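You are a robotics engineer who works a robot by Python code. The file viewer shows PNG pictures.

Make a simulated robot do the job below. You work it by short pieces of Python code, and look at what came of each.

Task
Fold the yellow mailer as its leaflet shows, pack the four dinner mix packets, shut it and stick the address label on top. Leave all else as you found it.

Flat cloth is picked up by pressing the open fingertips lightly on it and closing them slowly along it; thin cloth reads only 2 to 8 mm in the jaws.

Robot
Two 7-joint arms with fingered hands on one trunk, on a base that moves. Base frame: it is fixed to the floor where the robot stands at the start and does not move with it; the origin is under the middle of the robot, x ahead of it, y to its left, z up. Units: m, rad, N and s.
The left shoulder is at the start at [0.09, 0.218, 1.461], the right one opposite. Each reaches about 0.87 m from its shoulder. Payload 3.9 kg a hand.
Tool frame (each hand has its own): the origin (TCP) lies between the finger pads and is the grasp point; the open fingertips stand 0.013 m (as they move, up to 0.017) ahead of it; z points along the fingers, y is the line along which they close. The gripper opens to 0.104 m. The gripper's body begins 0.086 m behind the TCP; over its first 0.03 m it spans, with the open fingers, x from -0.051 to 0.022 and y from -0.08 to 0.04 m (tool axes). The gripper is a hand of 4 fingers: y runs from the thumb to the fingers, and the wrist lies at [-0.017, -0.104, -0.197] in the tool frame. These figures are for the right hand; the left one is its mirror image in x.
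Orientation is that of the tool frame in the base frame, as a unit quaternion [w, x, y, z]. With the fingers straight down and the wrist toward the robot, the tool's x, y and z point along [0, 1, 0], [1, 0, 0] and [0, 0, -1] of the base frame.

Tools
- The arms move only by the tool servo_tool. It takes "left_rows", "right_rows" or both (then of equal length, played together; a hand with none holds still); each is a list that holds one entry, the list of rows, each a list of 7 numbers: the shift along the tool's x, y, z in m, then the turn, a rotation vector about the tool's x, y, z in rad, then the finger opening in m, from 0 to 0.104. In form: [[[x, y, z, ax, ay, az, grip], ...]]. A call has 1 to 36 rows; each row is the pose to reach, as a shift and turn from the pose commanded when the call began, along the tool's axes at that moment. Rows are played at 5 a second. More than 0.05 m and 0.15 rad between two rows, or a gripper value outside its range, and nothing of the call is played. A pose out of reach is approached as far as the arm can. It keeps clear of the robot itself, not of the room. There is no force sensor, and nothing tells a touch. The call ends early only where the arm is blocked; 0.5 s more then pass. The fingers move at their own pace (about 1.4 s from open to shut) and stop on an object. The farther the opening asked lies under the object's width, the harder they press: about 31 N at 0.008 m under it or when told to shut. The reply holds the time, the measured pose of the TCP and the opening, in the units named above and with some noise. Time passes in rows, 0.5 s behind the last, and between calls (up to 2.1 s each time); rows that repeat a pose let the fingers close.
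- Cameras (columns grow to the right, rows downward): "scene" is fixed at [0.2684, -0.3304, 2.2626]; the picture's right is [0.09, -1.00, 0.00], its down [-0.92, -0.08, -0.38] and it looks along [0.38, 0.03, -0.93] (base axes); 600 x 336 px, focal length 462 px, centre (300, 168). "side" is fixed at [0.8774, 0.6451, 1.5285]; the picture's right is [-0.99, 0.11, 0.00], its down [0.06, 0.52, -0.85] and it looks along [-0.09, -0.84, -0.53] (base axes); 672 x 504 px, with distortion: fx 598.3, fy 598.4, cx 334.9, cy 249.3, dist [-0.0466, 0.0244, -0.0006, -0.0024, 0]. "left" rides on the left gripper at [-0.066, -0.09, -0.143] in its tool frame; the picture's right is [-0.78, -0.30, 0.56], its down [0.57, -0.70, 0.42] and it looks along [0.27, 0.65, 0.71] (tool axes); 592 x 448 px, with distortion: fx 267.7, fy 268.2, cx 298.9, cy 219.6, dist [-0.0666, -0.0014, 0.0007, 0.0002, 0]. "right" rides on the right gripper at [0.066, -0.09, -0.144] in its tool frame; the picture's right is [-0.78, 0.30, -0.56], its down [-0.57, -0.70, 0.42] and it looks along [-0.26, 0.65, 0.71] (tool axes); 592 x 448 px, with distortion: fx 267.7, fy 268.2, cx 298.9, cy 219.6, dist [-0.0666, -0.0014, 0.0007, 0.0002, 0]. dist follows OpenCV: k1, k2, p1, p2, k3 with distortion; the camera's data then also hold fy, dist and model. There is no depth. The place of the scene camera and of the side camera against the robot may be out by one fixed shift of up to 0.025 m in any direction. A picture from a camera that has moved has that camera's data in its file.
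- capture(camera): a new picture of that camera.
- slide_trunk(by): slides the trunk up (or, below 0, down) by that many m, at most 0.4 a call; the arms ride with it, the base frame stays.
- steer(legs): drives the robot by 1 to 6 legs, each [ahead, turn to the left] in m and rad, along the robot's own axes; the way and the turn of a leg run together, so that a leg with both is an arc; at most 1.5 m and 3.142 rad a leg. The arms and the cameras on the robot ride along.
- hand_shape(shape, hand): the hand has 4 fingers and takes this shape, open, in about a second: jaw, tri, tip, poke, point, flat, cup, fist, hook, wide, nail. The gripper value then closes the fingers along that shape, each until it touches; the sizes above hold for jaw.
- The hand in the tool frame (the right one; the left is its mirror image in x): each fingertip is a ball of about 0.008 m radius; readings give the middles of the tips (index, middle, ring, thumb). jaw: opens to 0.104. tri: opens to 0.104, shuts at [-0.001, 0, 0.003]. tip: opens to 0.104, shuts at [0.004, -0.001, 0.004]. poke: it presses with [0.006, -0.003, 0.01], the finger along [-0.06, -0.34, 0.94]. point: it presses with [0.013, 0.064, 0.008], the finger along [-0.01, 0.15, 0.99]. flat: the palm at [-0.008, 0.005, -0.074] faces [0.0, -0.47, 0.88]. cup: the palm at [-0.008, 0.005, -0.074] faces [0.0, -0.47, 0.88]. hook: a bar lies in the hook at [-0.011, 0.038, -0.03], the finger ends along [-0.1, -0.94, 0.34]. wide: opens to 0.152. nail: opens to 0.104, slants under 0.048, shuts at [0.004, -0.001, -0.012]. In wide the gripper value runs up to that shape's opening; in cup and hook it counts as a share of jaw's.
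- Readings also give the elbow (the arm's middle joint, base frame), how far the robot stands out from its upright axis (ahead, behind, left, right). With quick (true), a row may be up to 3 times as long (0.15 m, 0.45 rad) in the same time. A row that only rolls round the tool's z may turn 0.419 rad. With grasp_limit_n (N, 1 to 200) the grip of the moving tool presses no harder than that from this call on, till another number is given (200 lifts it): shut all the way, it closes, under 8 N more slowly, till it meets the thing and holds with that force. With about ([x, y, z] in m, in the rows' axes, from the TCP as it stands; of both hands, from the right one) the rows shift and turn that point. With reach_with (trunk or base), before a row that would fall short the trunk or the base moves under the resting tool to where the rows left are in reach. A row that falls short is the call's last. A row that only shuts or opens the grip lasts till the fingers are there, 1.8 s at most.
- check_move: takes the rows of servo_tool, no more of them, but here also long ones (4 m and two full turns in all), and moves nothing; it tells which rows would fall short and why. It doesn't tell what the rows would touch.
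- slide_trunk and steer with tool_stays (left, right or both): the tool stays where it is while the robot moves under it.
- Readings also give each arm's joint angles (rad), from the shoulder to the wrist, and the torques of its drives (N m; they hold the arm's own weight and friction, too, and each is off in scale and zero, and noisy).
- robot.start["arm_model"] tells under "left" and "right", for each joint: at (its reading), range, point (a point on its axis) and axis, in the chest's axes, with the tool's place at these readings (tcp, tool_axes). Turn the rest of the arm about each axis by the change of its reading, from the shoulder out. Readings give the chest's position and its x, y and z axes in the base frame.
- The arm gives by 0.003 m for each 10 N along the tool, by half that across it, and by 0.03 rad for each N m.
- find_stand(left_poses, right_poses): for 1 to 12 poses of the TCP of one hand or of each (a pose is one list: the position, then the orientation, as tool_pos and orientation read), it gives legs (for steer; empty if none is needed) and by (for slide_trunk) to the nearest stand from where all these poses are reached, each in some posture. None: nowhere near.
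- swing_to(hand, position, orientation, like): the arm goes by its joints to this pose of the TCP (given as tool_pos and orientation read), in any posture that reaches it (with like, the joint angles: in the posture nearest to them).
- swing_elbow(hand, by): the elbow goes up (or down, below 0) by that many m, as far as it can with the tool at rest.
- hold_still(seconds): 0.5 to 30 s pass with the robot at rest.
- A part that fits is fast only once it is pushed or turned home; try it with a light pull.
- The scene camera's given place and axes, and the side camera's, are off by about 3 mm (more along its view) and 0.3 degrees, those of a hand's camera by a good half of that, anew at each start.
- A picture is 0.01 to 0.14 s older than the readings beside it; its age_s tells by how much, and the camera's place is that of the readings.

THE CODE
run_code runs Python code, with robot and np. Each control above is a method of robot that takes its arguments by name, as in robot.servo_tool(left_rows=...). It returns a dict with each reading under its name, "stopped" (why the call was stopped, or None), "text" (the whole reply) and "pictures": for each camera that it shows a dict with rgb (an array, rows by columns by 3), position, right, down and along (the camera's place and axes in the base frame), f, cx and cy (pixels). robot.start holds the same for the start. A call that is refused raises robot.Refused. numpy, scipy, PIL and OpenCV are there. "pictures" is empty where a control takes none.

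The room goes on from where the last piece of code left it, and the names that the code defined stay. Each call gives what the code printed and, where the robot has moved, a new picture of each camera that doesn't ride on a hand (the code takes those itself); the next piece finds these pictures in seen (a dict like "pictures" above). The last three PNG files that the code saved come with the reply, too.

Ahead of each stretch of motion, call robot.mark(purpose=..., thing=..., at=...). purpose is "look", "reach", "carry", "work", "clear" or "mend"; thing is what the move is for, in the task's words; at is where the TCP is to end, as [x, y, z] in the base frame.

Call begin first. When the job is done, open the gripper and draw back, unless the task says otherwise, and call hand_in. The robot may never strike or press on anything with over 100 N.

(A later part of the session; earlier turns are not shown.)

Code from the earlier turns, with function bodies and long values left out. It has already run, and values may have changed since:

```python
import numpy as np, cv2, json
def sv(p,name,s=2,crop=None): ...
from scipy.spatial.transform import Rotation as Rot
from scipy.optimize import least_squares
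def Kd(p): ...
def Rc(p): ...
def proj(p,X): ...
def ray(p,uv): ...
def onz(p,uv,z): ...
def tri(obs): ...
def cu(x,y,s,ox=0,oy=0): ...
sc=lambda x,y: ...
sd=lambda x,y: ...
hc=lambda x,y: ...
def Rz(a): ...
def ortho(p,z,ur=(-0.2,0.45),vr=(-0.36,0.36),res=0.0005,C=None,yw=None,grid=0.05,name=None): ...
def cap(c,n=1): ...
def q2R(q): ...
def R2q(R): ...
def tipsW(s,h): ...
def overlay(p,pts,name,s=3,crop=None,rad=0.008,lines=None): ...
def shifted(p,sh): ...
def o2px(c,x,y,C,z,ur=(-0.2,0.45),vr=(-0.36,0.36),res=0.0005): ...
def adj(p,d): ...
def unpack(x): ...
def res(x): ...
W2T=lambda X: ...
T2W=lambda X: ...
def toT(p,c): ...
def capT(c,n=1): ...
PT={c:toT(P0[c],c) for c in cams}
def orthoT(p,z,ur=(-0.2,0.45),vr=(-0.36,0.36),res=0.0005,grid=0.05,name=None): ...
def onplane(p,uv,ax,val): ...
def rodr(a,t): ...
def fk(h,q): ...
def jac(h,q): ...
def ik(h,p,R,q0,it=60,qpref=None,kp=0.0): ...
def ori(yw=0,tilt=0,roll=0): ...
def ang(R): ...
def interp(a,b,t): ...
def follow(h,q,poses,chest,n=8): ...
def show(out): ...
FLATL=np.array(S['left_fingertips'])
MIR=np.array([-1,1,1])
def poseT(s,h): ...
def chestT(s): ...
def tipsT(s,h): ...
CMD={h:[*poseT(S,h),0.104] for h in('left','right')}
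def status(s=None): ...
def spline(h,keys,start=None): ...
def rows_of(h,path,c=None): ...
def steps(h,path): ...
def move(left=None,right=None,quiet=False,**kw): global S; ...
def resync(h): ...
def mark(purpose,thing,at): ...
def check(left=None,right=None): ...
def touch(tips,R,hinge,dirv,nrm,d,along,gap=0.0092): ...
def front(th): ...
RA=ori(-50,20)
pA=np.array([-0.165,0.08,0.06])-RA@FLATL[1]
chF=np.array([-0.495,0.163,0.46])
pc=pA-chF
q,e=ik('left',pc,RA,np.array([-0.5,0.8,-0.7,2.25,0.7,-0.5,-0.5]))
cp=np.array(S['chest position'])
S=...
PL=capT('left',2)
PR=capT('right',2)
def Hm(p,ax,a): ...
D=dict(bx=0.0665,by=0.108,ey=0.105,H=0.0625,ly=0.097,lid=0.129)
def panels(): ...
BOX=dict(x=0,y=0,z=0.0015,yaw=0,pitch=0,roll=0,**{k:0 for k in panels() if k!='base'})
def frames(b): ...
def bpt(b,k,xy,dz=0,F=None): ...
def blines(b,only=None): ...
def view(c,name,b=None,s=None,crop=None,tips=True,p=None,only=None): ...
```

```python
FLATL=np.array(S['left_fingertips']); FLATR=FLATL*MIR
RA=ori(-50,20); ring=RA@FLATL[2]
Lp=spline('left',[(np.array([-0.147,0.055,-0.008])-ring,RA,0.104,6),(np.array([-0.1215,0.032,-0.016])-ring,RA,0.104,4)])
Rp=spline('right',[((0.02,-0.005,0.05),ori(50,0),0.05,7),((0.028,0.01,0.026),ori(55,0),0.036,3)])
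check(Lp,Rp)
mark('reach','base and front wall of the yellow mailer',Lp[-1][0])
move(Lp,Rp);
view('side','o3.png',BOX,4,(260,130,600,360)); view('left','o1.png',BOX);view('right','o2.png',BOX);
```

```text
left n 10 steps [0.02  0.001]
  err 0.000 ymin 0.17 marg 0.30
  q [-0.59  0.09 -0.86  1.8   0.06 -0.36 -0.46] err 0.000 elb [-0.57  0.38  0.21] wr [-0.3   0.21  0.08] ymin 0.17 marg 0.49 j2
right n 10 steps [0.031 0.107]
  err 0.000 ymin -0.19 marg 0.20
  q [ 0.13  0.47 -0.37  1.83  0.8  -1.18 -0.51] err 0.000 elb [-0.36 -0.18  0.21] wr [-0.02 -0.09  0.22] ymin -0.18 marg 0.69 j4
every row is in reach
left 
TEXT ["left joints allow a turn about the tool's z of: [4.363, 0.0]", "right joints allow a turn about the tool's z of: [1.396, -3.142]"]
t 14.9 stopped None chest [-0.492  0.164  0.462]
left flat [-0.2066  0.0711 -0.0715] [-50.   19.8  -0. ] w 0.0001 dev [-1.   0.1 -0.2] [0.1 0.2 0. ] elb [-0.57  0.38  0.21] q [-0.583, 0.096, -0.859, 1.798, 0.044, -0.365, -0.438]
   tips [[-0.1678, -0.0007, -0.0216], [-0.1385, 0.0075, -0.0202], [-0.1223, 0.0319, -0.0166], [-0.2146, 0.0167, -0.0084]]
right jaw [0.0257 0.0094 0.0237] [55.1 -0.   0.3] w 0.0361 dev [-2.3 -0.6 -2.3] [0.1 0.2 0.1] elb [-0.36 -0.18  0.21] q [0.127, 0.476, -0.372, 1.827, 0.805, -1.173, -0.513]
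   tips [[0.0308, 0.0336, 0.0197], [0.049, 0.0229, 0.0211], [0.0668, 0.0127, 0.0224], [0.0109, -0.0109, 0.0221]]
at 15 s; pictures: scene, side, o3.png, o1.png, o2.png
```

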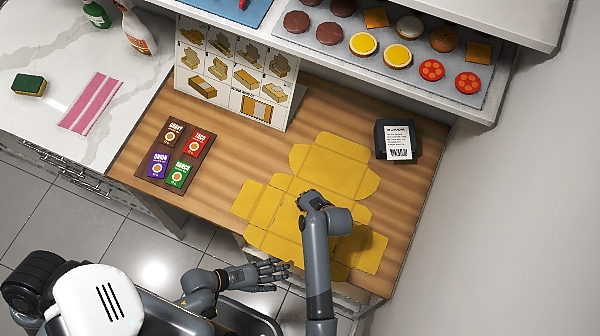

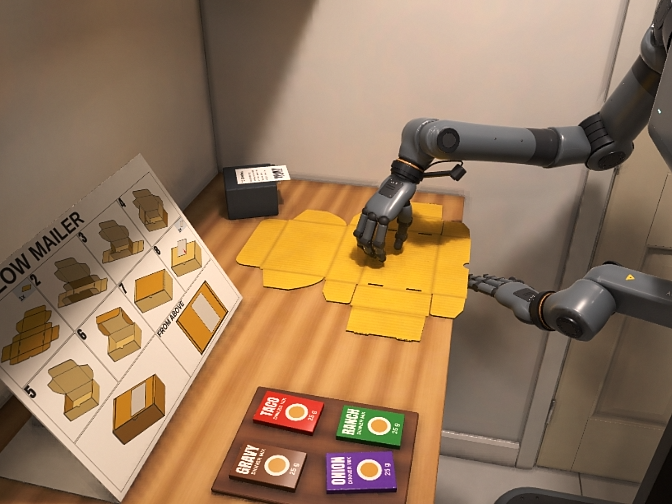

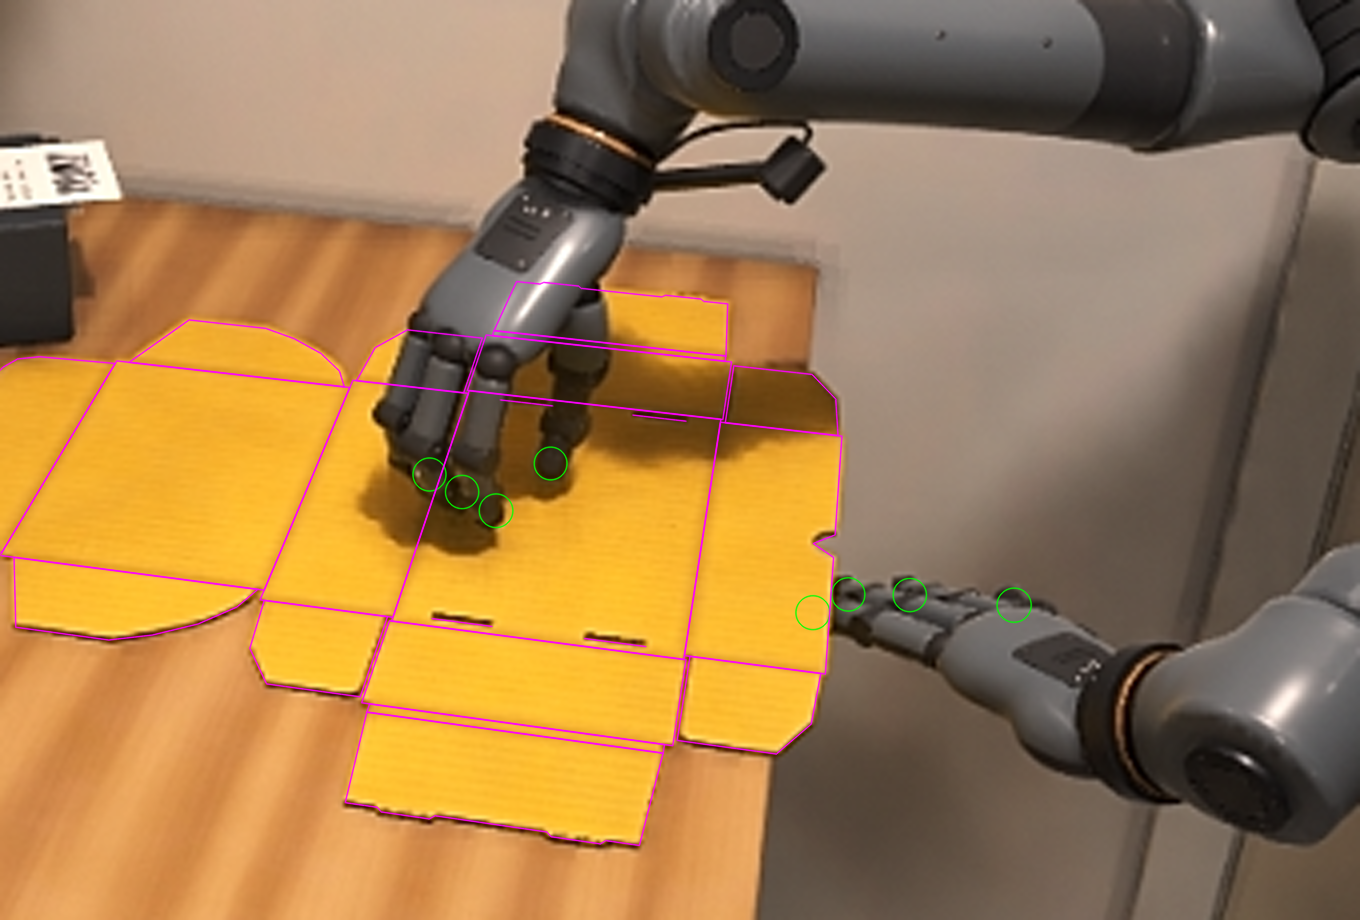

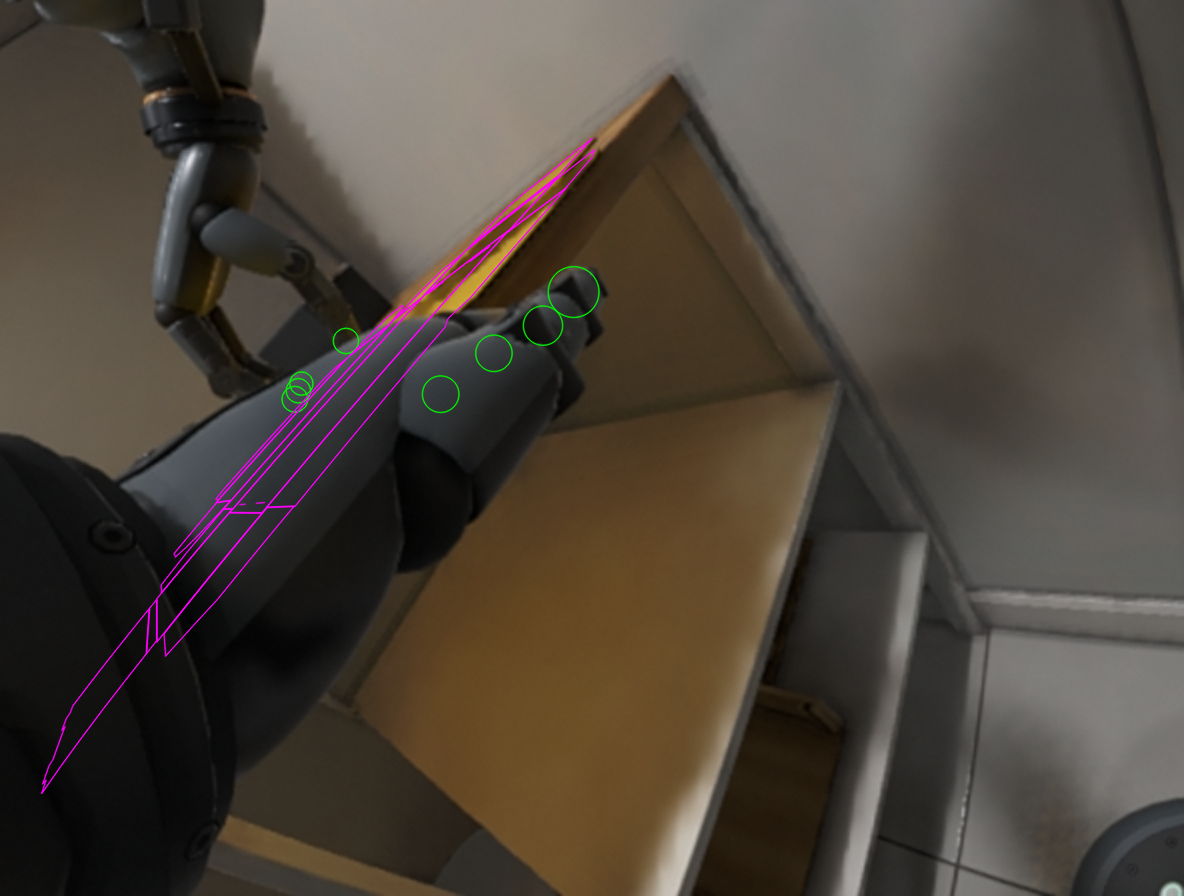

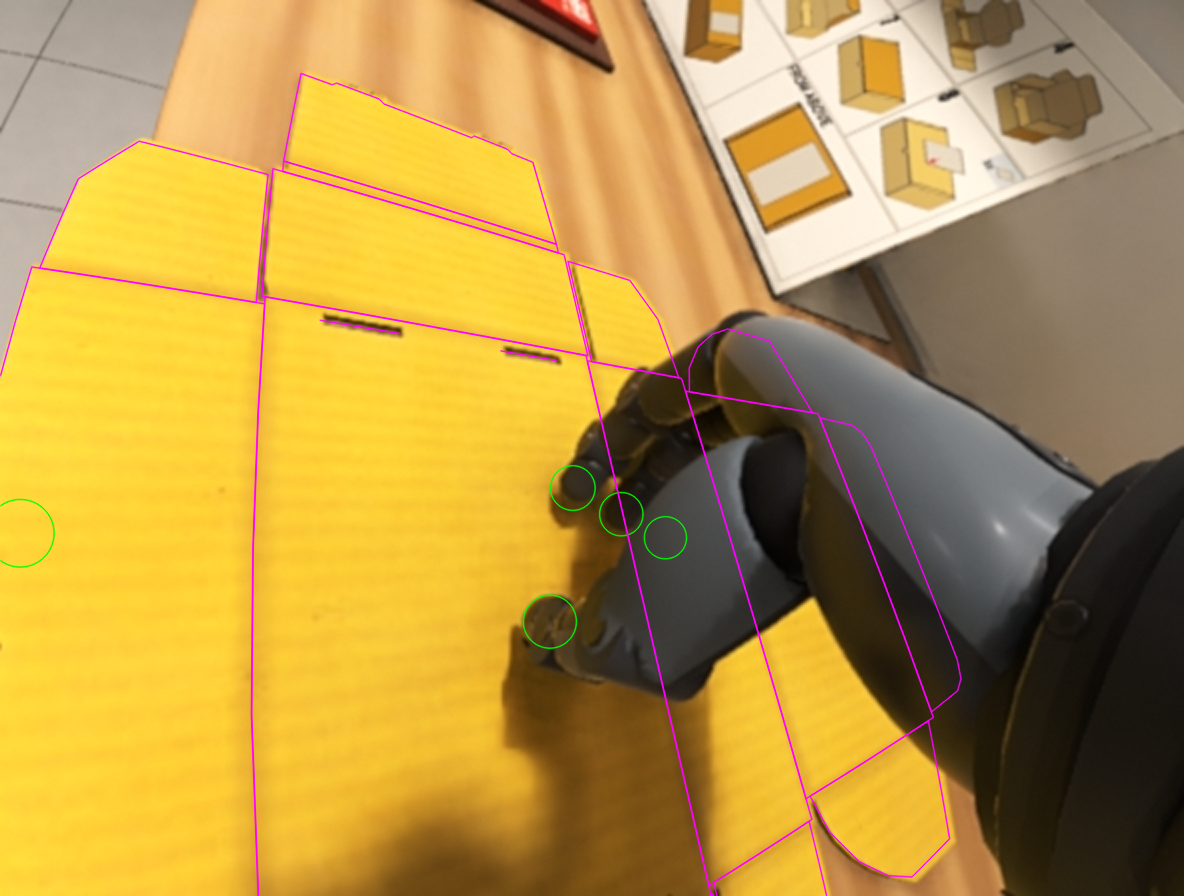

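```python
resync('left');resync('right')
Rp=spline('right',[((0.0255,0.0094,0.0118),ori(55,-2),0.036,3)])
HF=(-0.0665,0,0.0015)
keys=[(None,None,None,2)]
for th,d,tl,n in[(0,0.0545,20,2),(15,0.0545,20,2),(35,0.053,18,2),(55,0.051,16,2),(75,0.05,14,2),(95,0.05,12,2),(108,0.05,10,2),(118,0.05,10,2)]:
    R=ori(-50,tl); dv,nr=front(th); keys.append((np.array(HF)+d*dv+0.0092*nr+[0,0.032,0]-R@FLATL[2],R,0.104,n))
Lp=spline('left',keys)
for k in keys[1:]: print((k[0]+FLATL@k[1].T).round(3).tolist())
check(Lp,Rp)
mark('work','front wall of the yellow mailer',Lp[-1][0])
move(Lp,Rp);
BOX['F']=118
view('side','o3.png',BOX,4,(260,130,600,360)); view('left','o1.png',BOX);view('right','o2.png',BOX);
```

```text
[[-0.166, -0.001, -0.013], [-0.138, 0.008, -0.012], [-0.121, 0.032, -0.008], [-0.213, 0.017, 0.0]]
[[-0.167, -0.001, 0.002], [-0.139, 0.008, 0.002], [-0.122, 0.032, 0.007], [-0.214, 0.017, 0.015]]
[[-0.161, -0.0, 0.019], [-0.133, 0.008, 0.02], [-0.115, 0.032, 0.024], [-0.207, 0.017, 0.034]]
[[-0.149, -0.0, 0.033], [-0.121, 0.008, 0.033], [-0.103, 0.032, 0.038], [-0.195, 0.016, 0.049]]
[[-0.134, -0.0, 0.043], [-0.106, 0.008, 0.042], [-0.088, 0.032, 0.047], [-0.18, 0.016, 0.06]]
[[-0.117, -0.0, 0.048], [-0.089, 0.008, 0.047], [-0.071, 0.032, 0.052], [-0.163, 0.016, 0.067]]
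[[-0.106, -0.0, 0.048], [-0.078, 0.008, 0.046], [-0.06, 0.032, 0.052], [-0.151, 0.015, 0.068]]
[[-0.097, -0.0, 0.046], [-0.069, 0.008, 0.044], [-0.051, 0.032, 0.05], [-0.142, 0.015, 0.066]]
left n 18 steps [0.011 0.022]
  err 0.000 ymin 0.16 marg 0.34
  q [-0.46 -0.06 -0.82  1.97 -0.07 -0.89 -0.37] err 0.000 elb [-0.53  0.34  0.19] wr [-0.22  0.19  0.19] ymin 0.16 marg 0.34 j2
right n 18 steps [0.006 0.017]
  err 0.000 ymin -0.18 marg 0.69
  q [ 0.14  0.47 -0.39  1.8   0.78 -1.17 -0.51] err 0.000 elb [-0.35 -0.18  0.21] wr [-0.02 -0.08  0.21] ymin -0.18 marg 0.72 j4
every row is in reach
left 
TEXT ["left joints allow a turn about the tool's z of: [2.618, -0.349]", "right joints allow a turn about the tool's z of: [1.571, -2.967]"]
t 19.0 stopped None chest [-0.493  0.165  0.462]
left flat [-0.141   0.0765  0.0095] [-50.4  10.5   0.4] w 0.0001 dev [-0.4 -0.9 -0.6] [-0.1 -0.6 -0.3] elb [-0.48  0.42  0.18] q [-0.251, 0.201, -0.948, 1.983, -0.084, -0.848, 0.003]
   tips [[-0.097, -0.0012, 0.0475], [-0.0683, 0.0062, 0.0482], [-0.0511, 0.0283, 0.0612], [-0.1434, 0.0144, 0.0655]]
right jaw [0.0273 0.0114 0.017 ] [54.8 -1.5 -0.1] w 0.0349 dev [1.8 2.  5.2] [ 0.4 -0.4 -0.2] elb [-0.35 -0.17  0.2 ] q [0.14, 0.454, -0.382, 1.794, 0.77, -1.182, -0.51]
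   tips [[0.0353, 0.0384, 0.0125], [0.0514, 0.0263, 0.0116], [0.0683, 0.0145, 0.0152], [0.0129, -0.0098, 0.0143]]
at 19 s; pictures: scene, side, o3.png, o1.png, o2.png
```

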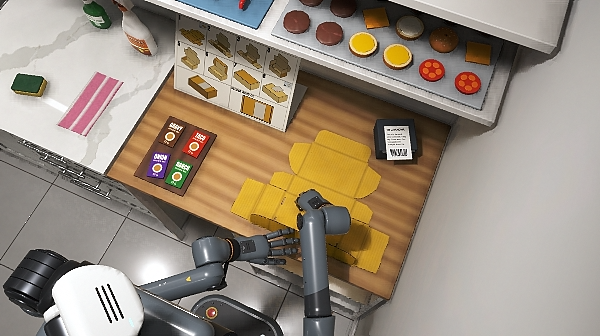

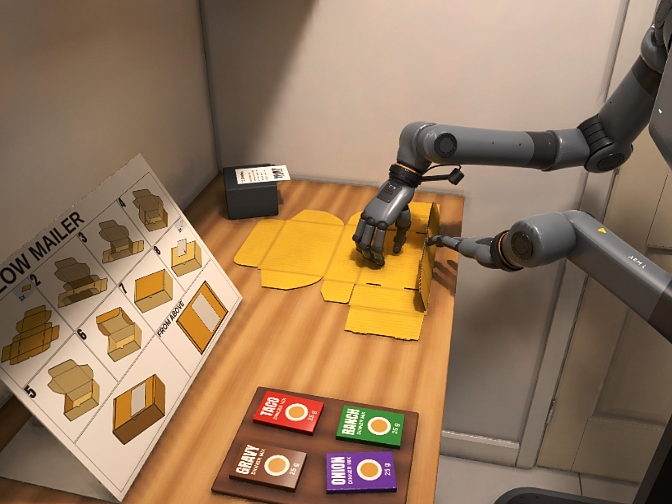

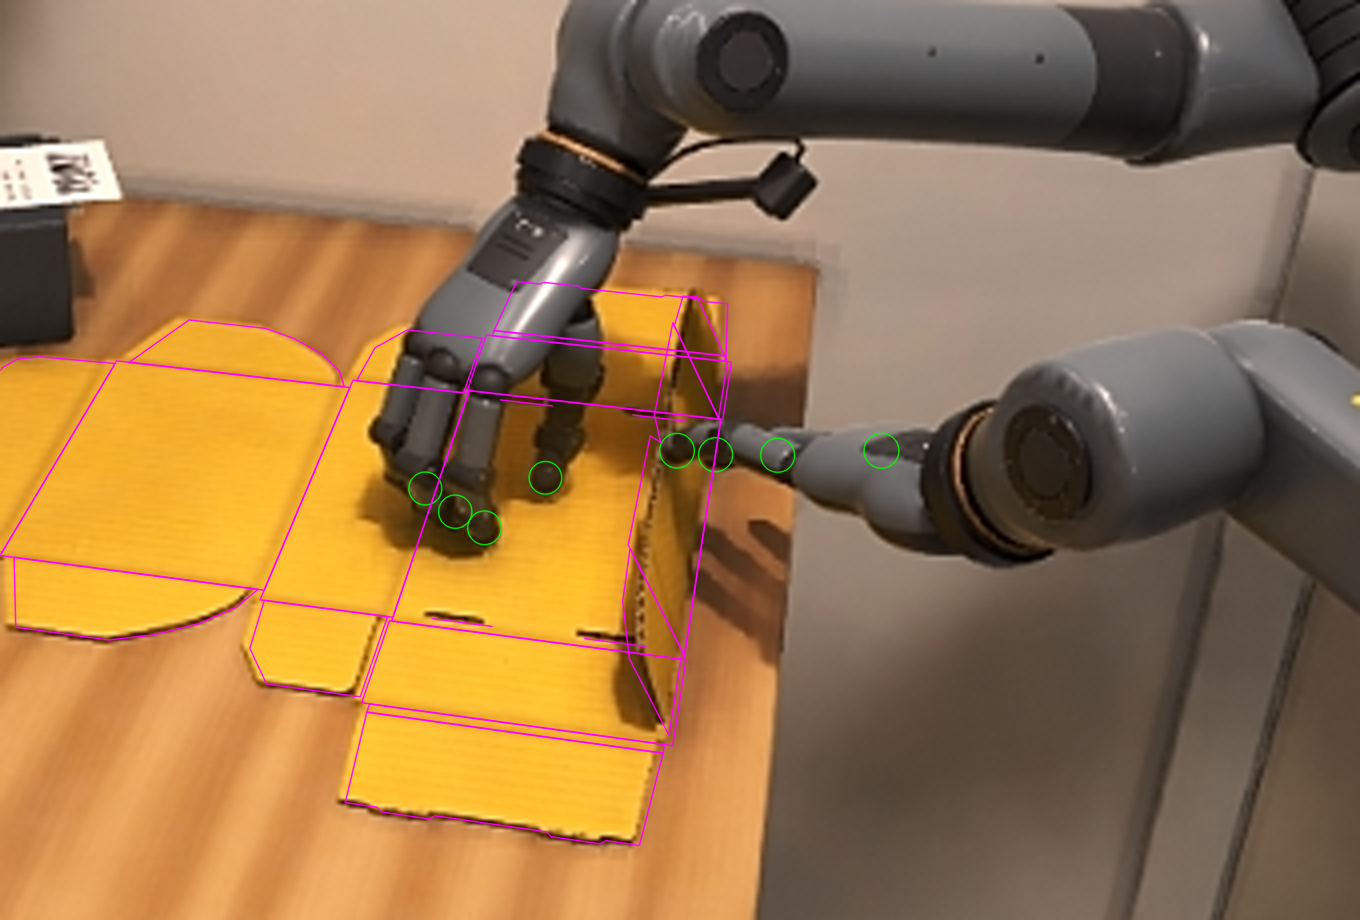

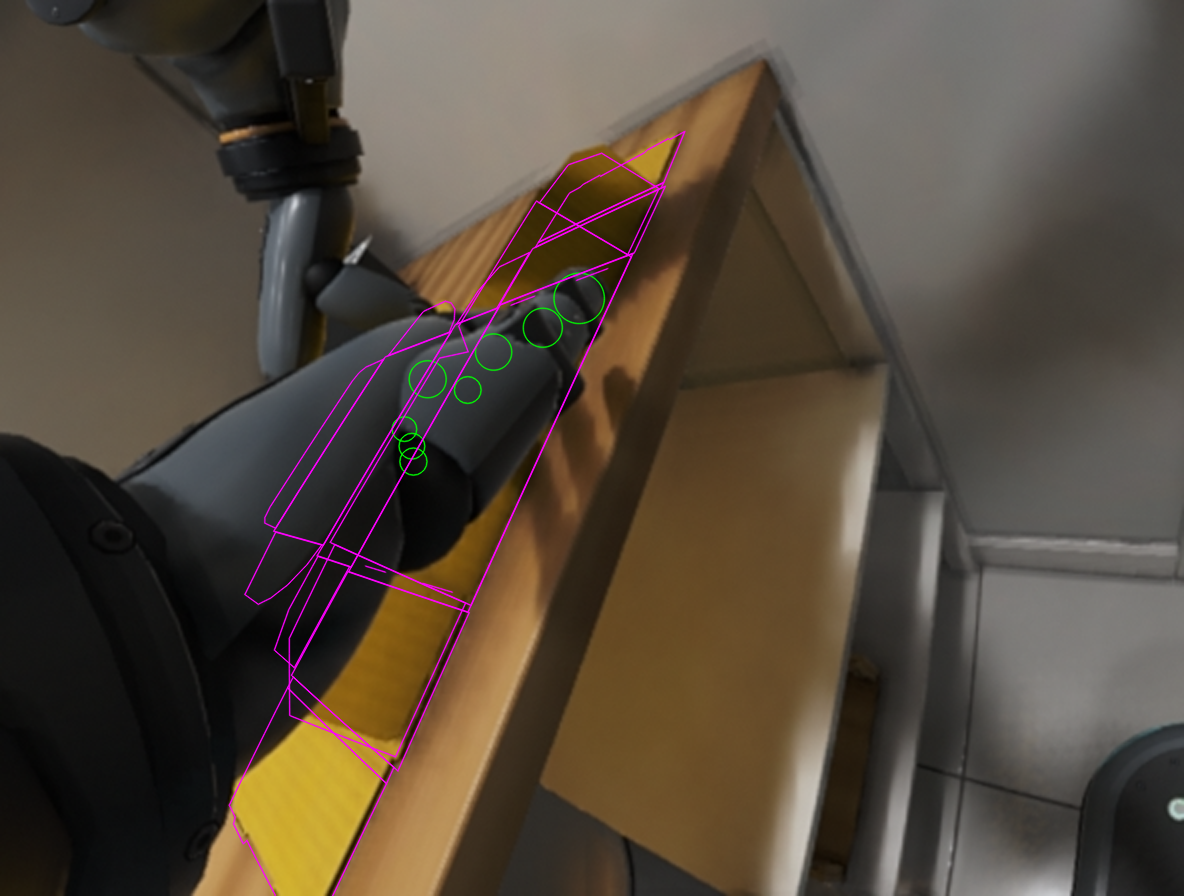

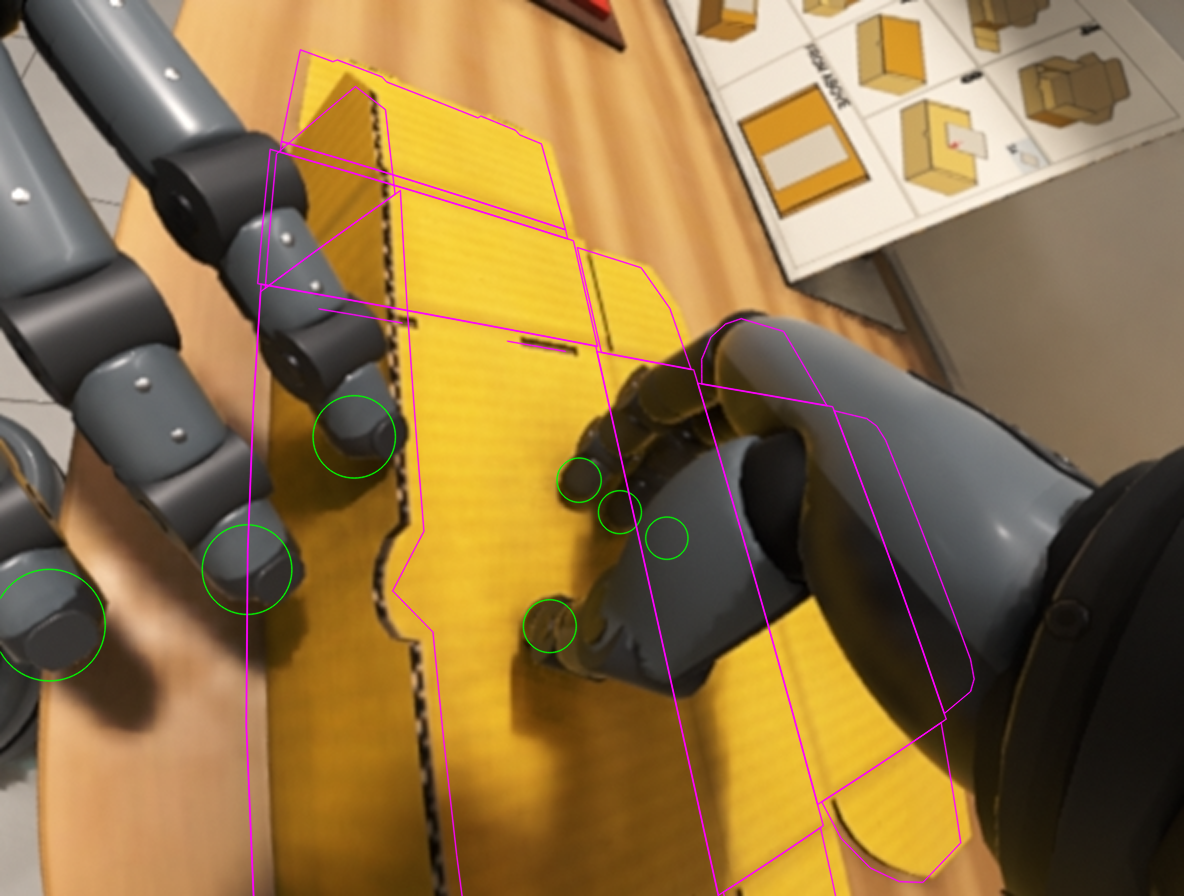

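```python
c=CMD['left']
Lp=spline('left',[(c[0]+[-0.045,0.02,0.0],None,None,5)])
mark('clear','front wall of the yellow mailer',Lp[-1][0])
move(Lp);
BOX.update(F=85,x=0.003)
view('side','o3.png',BOX,4,(260,130,600,360)); view('left','o1.png',BOX);view('right','o2.png',BOX);
```

```text
TEXT ["left joints allow a turn about the tool's z of: [5.061, -0.349]"]
t 20.7 stopped None chest [-0.492  0.164  0.463]
left flat [-0.1837  0.0959  0.0132] [-50.4  11.2   0.6] w 0.0001 dev [ 1.9 -1.5  3.1] [-0.5 -1.3 -0.3] elb [-0.52  0.44  0.19] q [-0.387, 0.291, -0.983, 2.091, -0.157, -0.789, 0.007]
   tips [[-0.1416, 0.0188, 0.0499], [-0.1114, 0.0259, 0.0532], [-0.0957, 0.0506, 0.0563], [-0.1867, 0.0342, 0.0697]]
right jaw [0.0269 0.0112 0.0168] [54.8 -1.5 -0.1] w 0.0353 dev [1.4 1.8 5. ] [ 0.4 -0.4 -0.2] elb [-0.35 -0.17  0.2 ] q [0.14, 0.454, -0.382, 1.794, 0.77, -1.182, -0.51]
   tips [[0.0349, 0.0382, 0.0123], [0.0501, 0.026, 0.0122], [0.068, 0.0143, 0.015], [0.012, -0.0112, 0.0142]]
at 21 s; pictures: scene, side, o3.png, o1.png, o2.png
```

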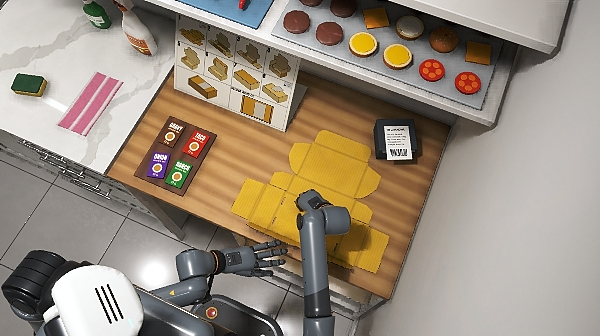

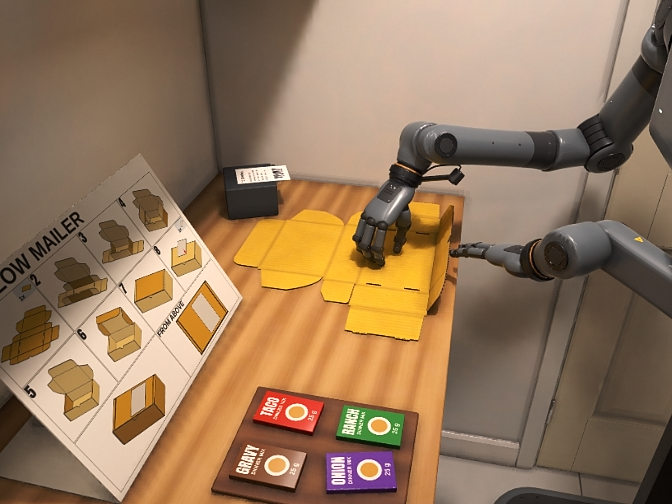

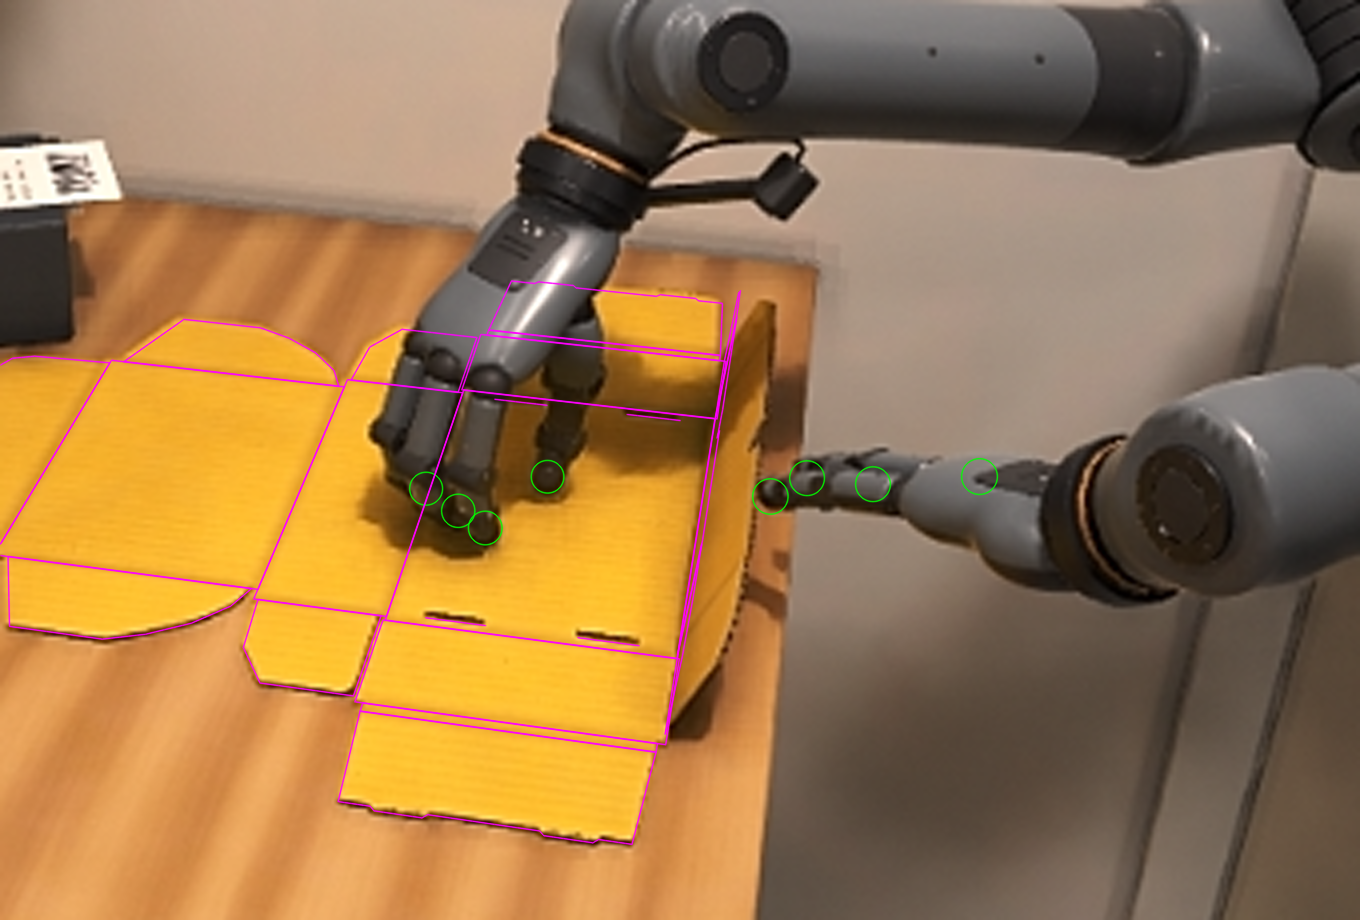

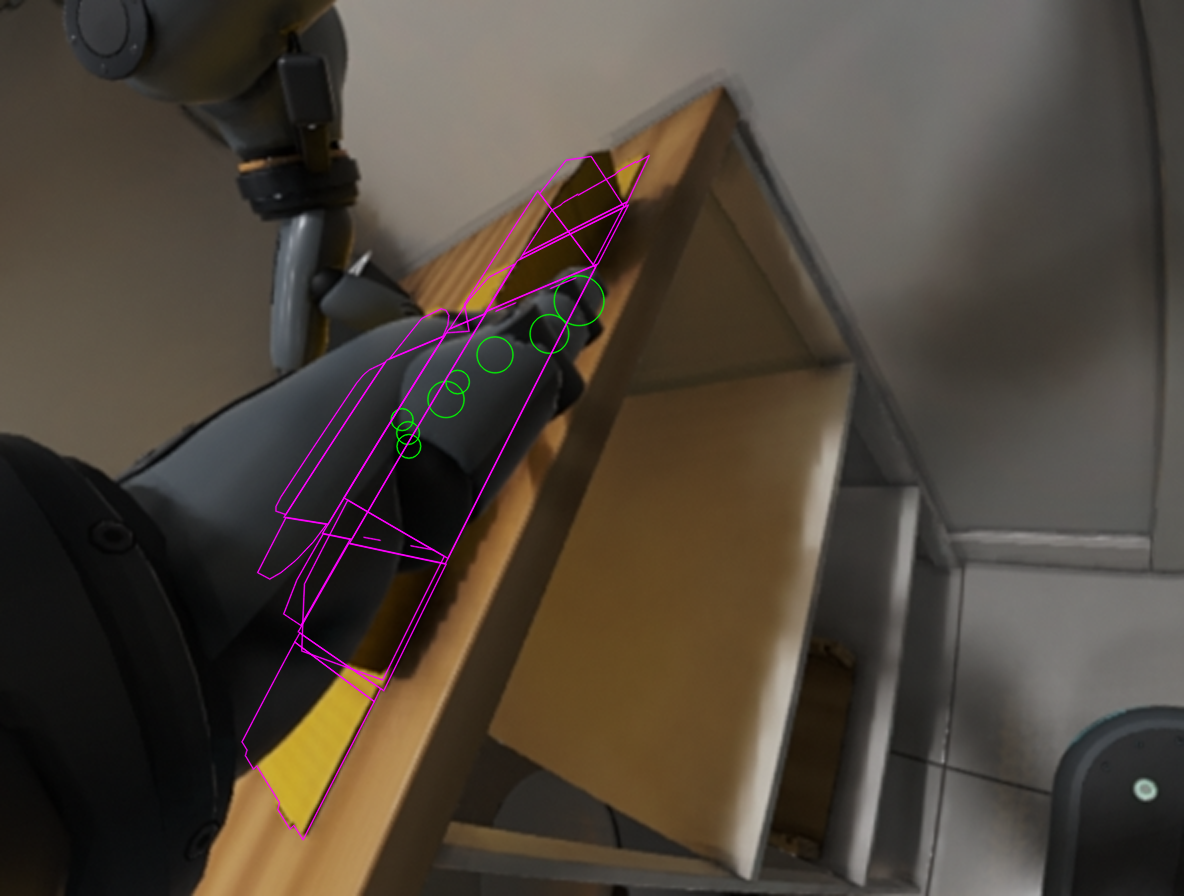

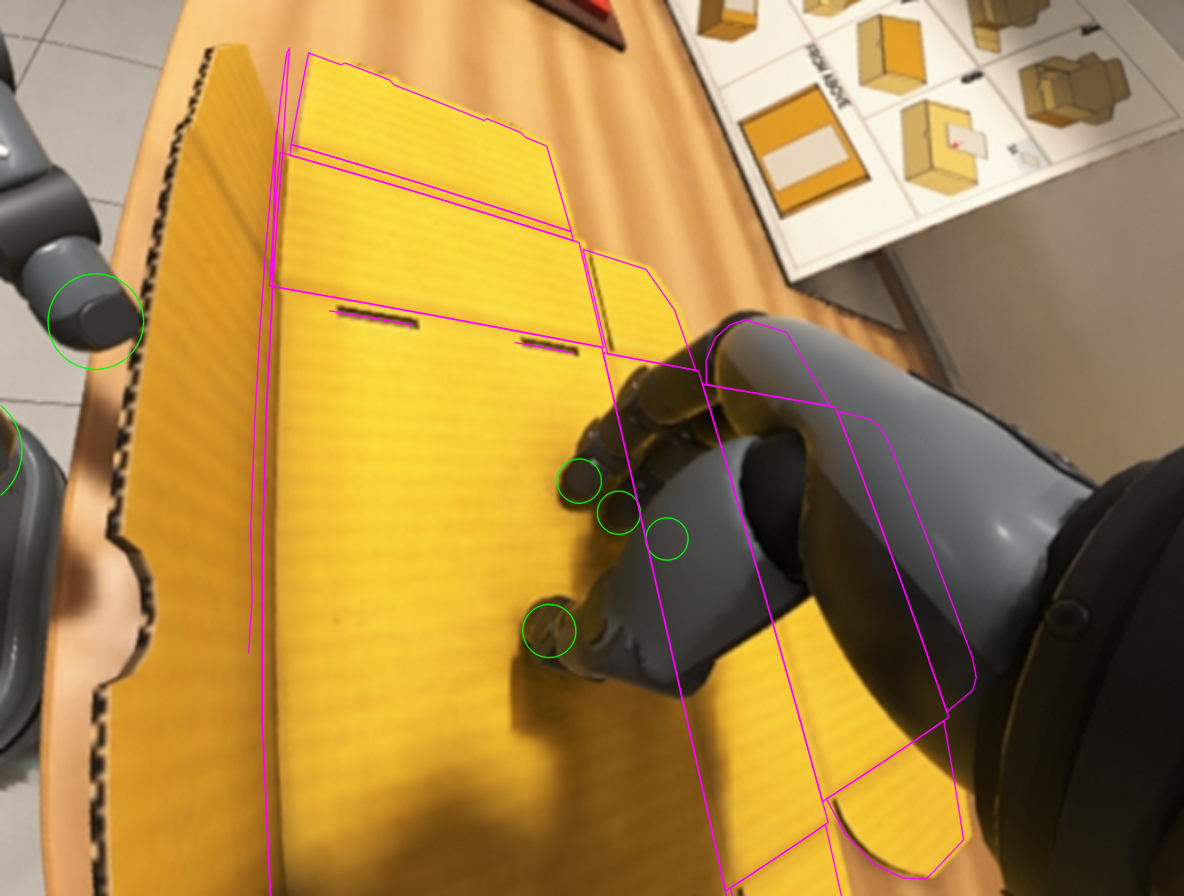

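```python
def fit(b,free,obs,w=None):
    """obs: (cam or picture, panel, local xy, pixel)"""
    def r(x):
        bb=dict(b); bb.update(zip(free,x)); F=frames(bb)
        return np.concatenate([proj(PT[c] if isinstance(c,str) else c,bpt(bb,k,xy,F=F))[0]-uv for c,k,xy,uv in obs])
    s=least_squares(r,[b[k] for k in free],x_scale=[0.001 if k in 'xyz' else 1 for k in free],loss='soft_l1')
    b.update(zip(free,map(float,s.x))); print({k:round(b[k],4 if k in 'xyz' else 1) for k in free},'res',np.abs(s.fun).reshape(-1,2).max(1).round(1))
s4=lambda x,y:cu(x,y,4,260,130)
fit(BOX,['x','y','yaw','F'],[('right','F',(-0.129,0.01),hc(113,538)),('right','F',(-0.129,-0.01),hc(100,690)),('right','F',(-0.119,0),hc(147,605)),
 ('right','base',(-0.035,0.102),hc(378,317)),('right','base',(0.035,0.102),hc(549,346)),('side','base',(-0.035,0.102),s4(607,636)),('side','base',(0.035,0.102),s4(454,617)),('side','wR',(0.232,-0.151),s4(183,319))])
print(W2T(cap('left')['position']), PT['left']['position'])
print(S['left_joint torques'],S['right_joint torques'],S['left_fingertips'])
view('right','o2.png',BOX,p=PT['right']);
```

```text
{'x': 0.0049, 'y': 0.0, 'yaw': -0.0, 'F': 64.7} res [0.1 9.1 2.4 0.7 1.  1.2 0.9 0.7]
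[-0.31153774  0.14256145  0.1373    ] [-0.3097757   0.14271302  0.13830276]
[-0.97, -0.8, 1.55, 7.3, -0.8, -0.09, 0.39] [6.7, 3.81, 3.53, 4.66, -0.26, -0.45, -0.11] [[-0.0165, 0.0917, -0.0194], [0.0113, 0.1059, -0.0197], [0.0392, 0.0976, -0.0242], [-0.0411, 0.0557, -0.047]]
at 21 s; pictures: o2.png
```

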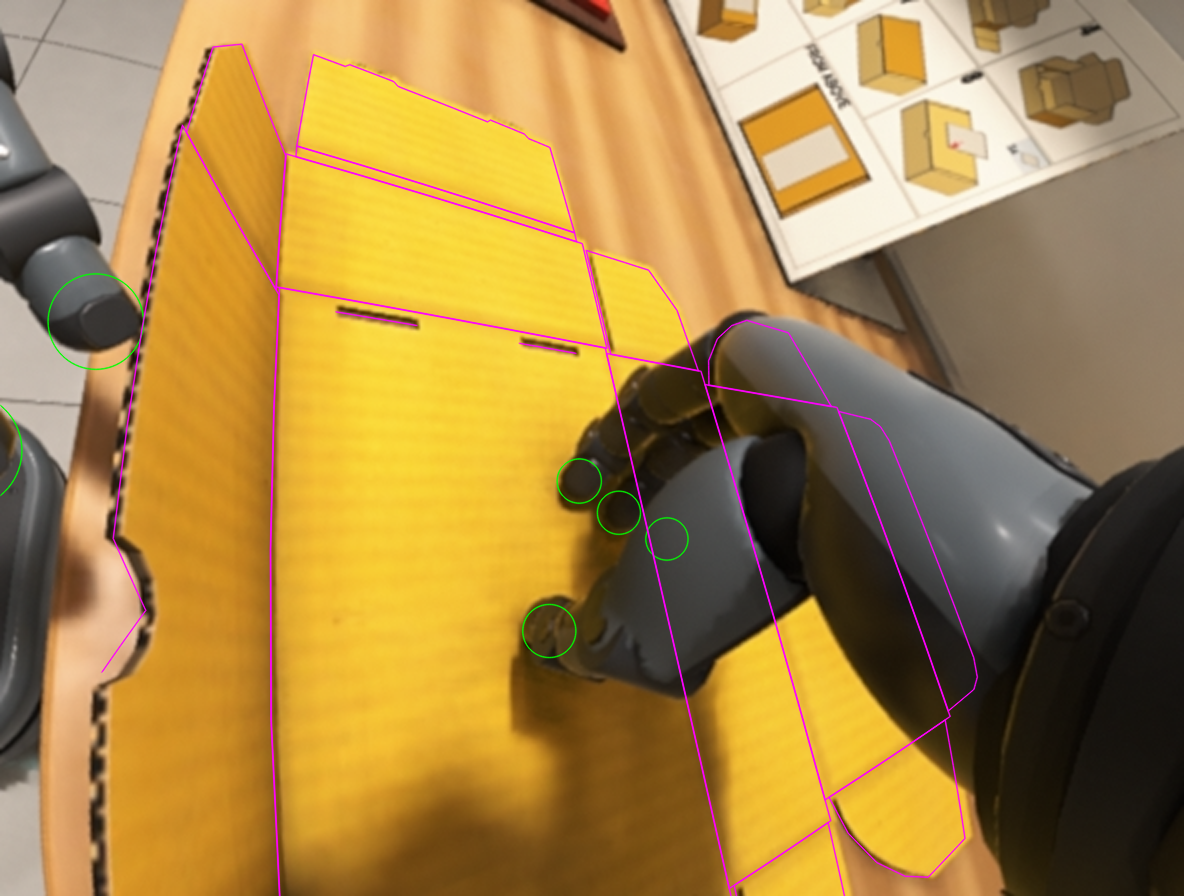

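```python
FLATL=np.array([[-0.016,0.0917,-0.0200],[0.011,0.1045,-0.018],[0.0393,0.0977,-0.0237],[-0.0411,0.0557,-0.047]]); FLATR=FLATL*MIR
c=CMD['right']
Rp=spline('right',[(c[0]+[0.003,0.001,0.012],None,None,2),((0.047,0.017,0.025),ori(68,-2),0.036,3),((0.049,0.018,0.0128),ori(70,-2),0.036,2)])
HF=np.array([-0.0616,0,0.0015]); keys=[]
for th,d,yw,tl,n in[(62,0.049,-44,11,4),(75,0.046,-41,10,3),(95,0.045,-38,8,2),(115,0.044,-35,6,2),(135,0.044,-32,4,2),(148,0.044,-30,3,2),(156,0.044,-30,2,2)]:
    R=ori(yw,tl); dv,nr=front(th); keys.append((touch(FLATL[:3],R,HF,dv,nr,d,((0,1,0),0.026)),R,0.104,n))
keys.append((None,None,None,2))
Lp=spline('left',keys)
for k in keys[:-1]: print((k[0]+FLATL@k[1].T).round(3).tolist())
check(Lp,Rp)
mark('work','front wall of the yellow mailer',Lp[-1][0])
def move(left=None,right=None,quiet=False,**kw):
    global S
    paths={h:list(p) for h,p in(('left',left),('right',right)) if p}
    n=max(len(p) for p in paths.values())
    for h,p in paths.items():
        p+=[p[-1]]*(n-len(p)); a,b=steps(h,p); assert a<0.0499 and b<0.1499,(h,a,b)
    nch=int(np.ceil(n/36)); edges=np.linspace(0,n,nch+1).round().astype(int)
    for i,j in zip(edges[:-1],edges[1:]):
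        S=robot.servo_tool(**{h+'_rows':[rows_of(h,p[i:j])] for h,p in paths.items()},**kw)
        for h,p in paths.items(): CMD[h]=list(p[j-1])
        extra=[l for l in S['text'].split('\n') if not l.startswith(('clock','left_','right_','trunk','robot x','stands','chest')) and 'joints allow' not in l]
        if extra: print('TEXT',extra)
        if S['stopped']: break
    if not quiet: status()
    return S
move(Lp,Rp); print(np.round((np.array(S['left_fingertips'])-FLATL)*1000,1))
BOX['F']=150
view('side','o3.png',BOX,4,(260,130,600,360)); view('right','o2.png',BOX);
```

```text
[[-0.135, 0.016, 0.036], [-0.107, 0.026, 0.036], [-0.093, 0.052, 0.04], [-0.181, 0.026, 0.055]]
[[-0.123, 0.014, 0.039], [-0.095, 0.026, 0.039], [-0.082, 0.052, 0.044], [-0.169, 0.022, 0.059]]
[[-0.105, 0.013, 0.043], [-0.078, 0.026, 0.042], [-0.067, 0.053, 0.047], [-0.152, 0.017, 0.064]]
[[-0.088, 0.011, 0.041], [-0.062, 0.026, 0.04], [-0.051, 0.053, 0.045], [-0.134, 0.013, 0.064]]
[[-0.071, 0.01, 0.035], [-0.046, 0.026, 0.034], [-0.037, 0.054, 0.039], [-0.117, 0.009, 0.059]]
[[-0.054, 0.009, 0.034], [-0.029, 0.026, 0.033], [-0.021, 0.054, 0.038], [-0.099, 0.006, 0.059]]
[[-0.05, 0.009, 0.029], [-0.025, 0.026, 0.028], [-0.017, 0.054, 0.033], [-0.094, 0.006, 0.055]]
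left n 19 steps [0.009 0.035]
  err 0.000 ymin 0.12 marg 0.26
  q [-0.37 -0.14 -0.89  1.79 -0.48 -0.98  0.21] err 0.000 elb [-0.5   0.32  0.19] wr [-0.21  0.14  0.2 ] ymin 0.12 marg 0.26 j2
right n 19 steps [0.009 0.103]
  err 0.000 ymin -0.18 marg 0.70
  q [ 0.3   0.48 -0.41  1.63  0.98 -1.24 -0.79] err 0.000 elb [-0.31 -0.17  0.22] wr [ 0.03 -0.08  0.21] ymin -0.17 marg 0.76 j6
every row is in reach
left 
t 25.0 stopped None chest [-0.493  0.164  0.464]
left flat [-0.1205  0.0674  0.0077] [-30.    3.    0.2] w 0.0001 dev [ 0.  -1.   1.5] [-0.3 -1.  -0. ] elb [-0.42  0.41  0.17] q [-0.04, 0.183, -1.087, 1.841, -0.354, -1.079, 0.649]
   tips [[-0.0489, 0.0074, 0.0332], [-0.0243, 0.0247, 0.033], [-0.0169, 0.0528, 0.0394], [-0.0952, 0.005, 0.0574]]
right jaw [0.0505 0.0185 0.016 ] [70.2 -1.6 -0.2] w 0.035 dev [1.5 0.5 3.2] [ 0.3 -0.3  0.2] elb [-0.3  -0.18  0.22] q [0.302, 0.475, -0.412, 1.628, 0.983, -1.246, -0.785]
   tips [[0.0516, 0.0456, 0.0098], [0.0696, 0.0393, 0.0113], [0.0893, 0.0323, 0.0142], [0.0421, -0.007, 0.0135]]
[[ 0.   1.5 -0.7]
 [ 0.3  1.4 -1.7]
 [ 0.1  0.8 -2.7]
 [ 0.   0.   0. ]]
at 25 s; pictures: scene, side, o3.png, o2.png
```

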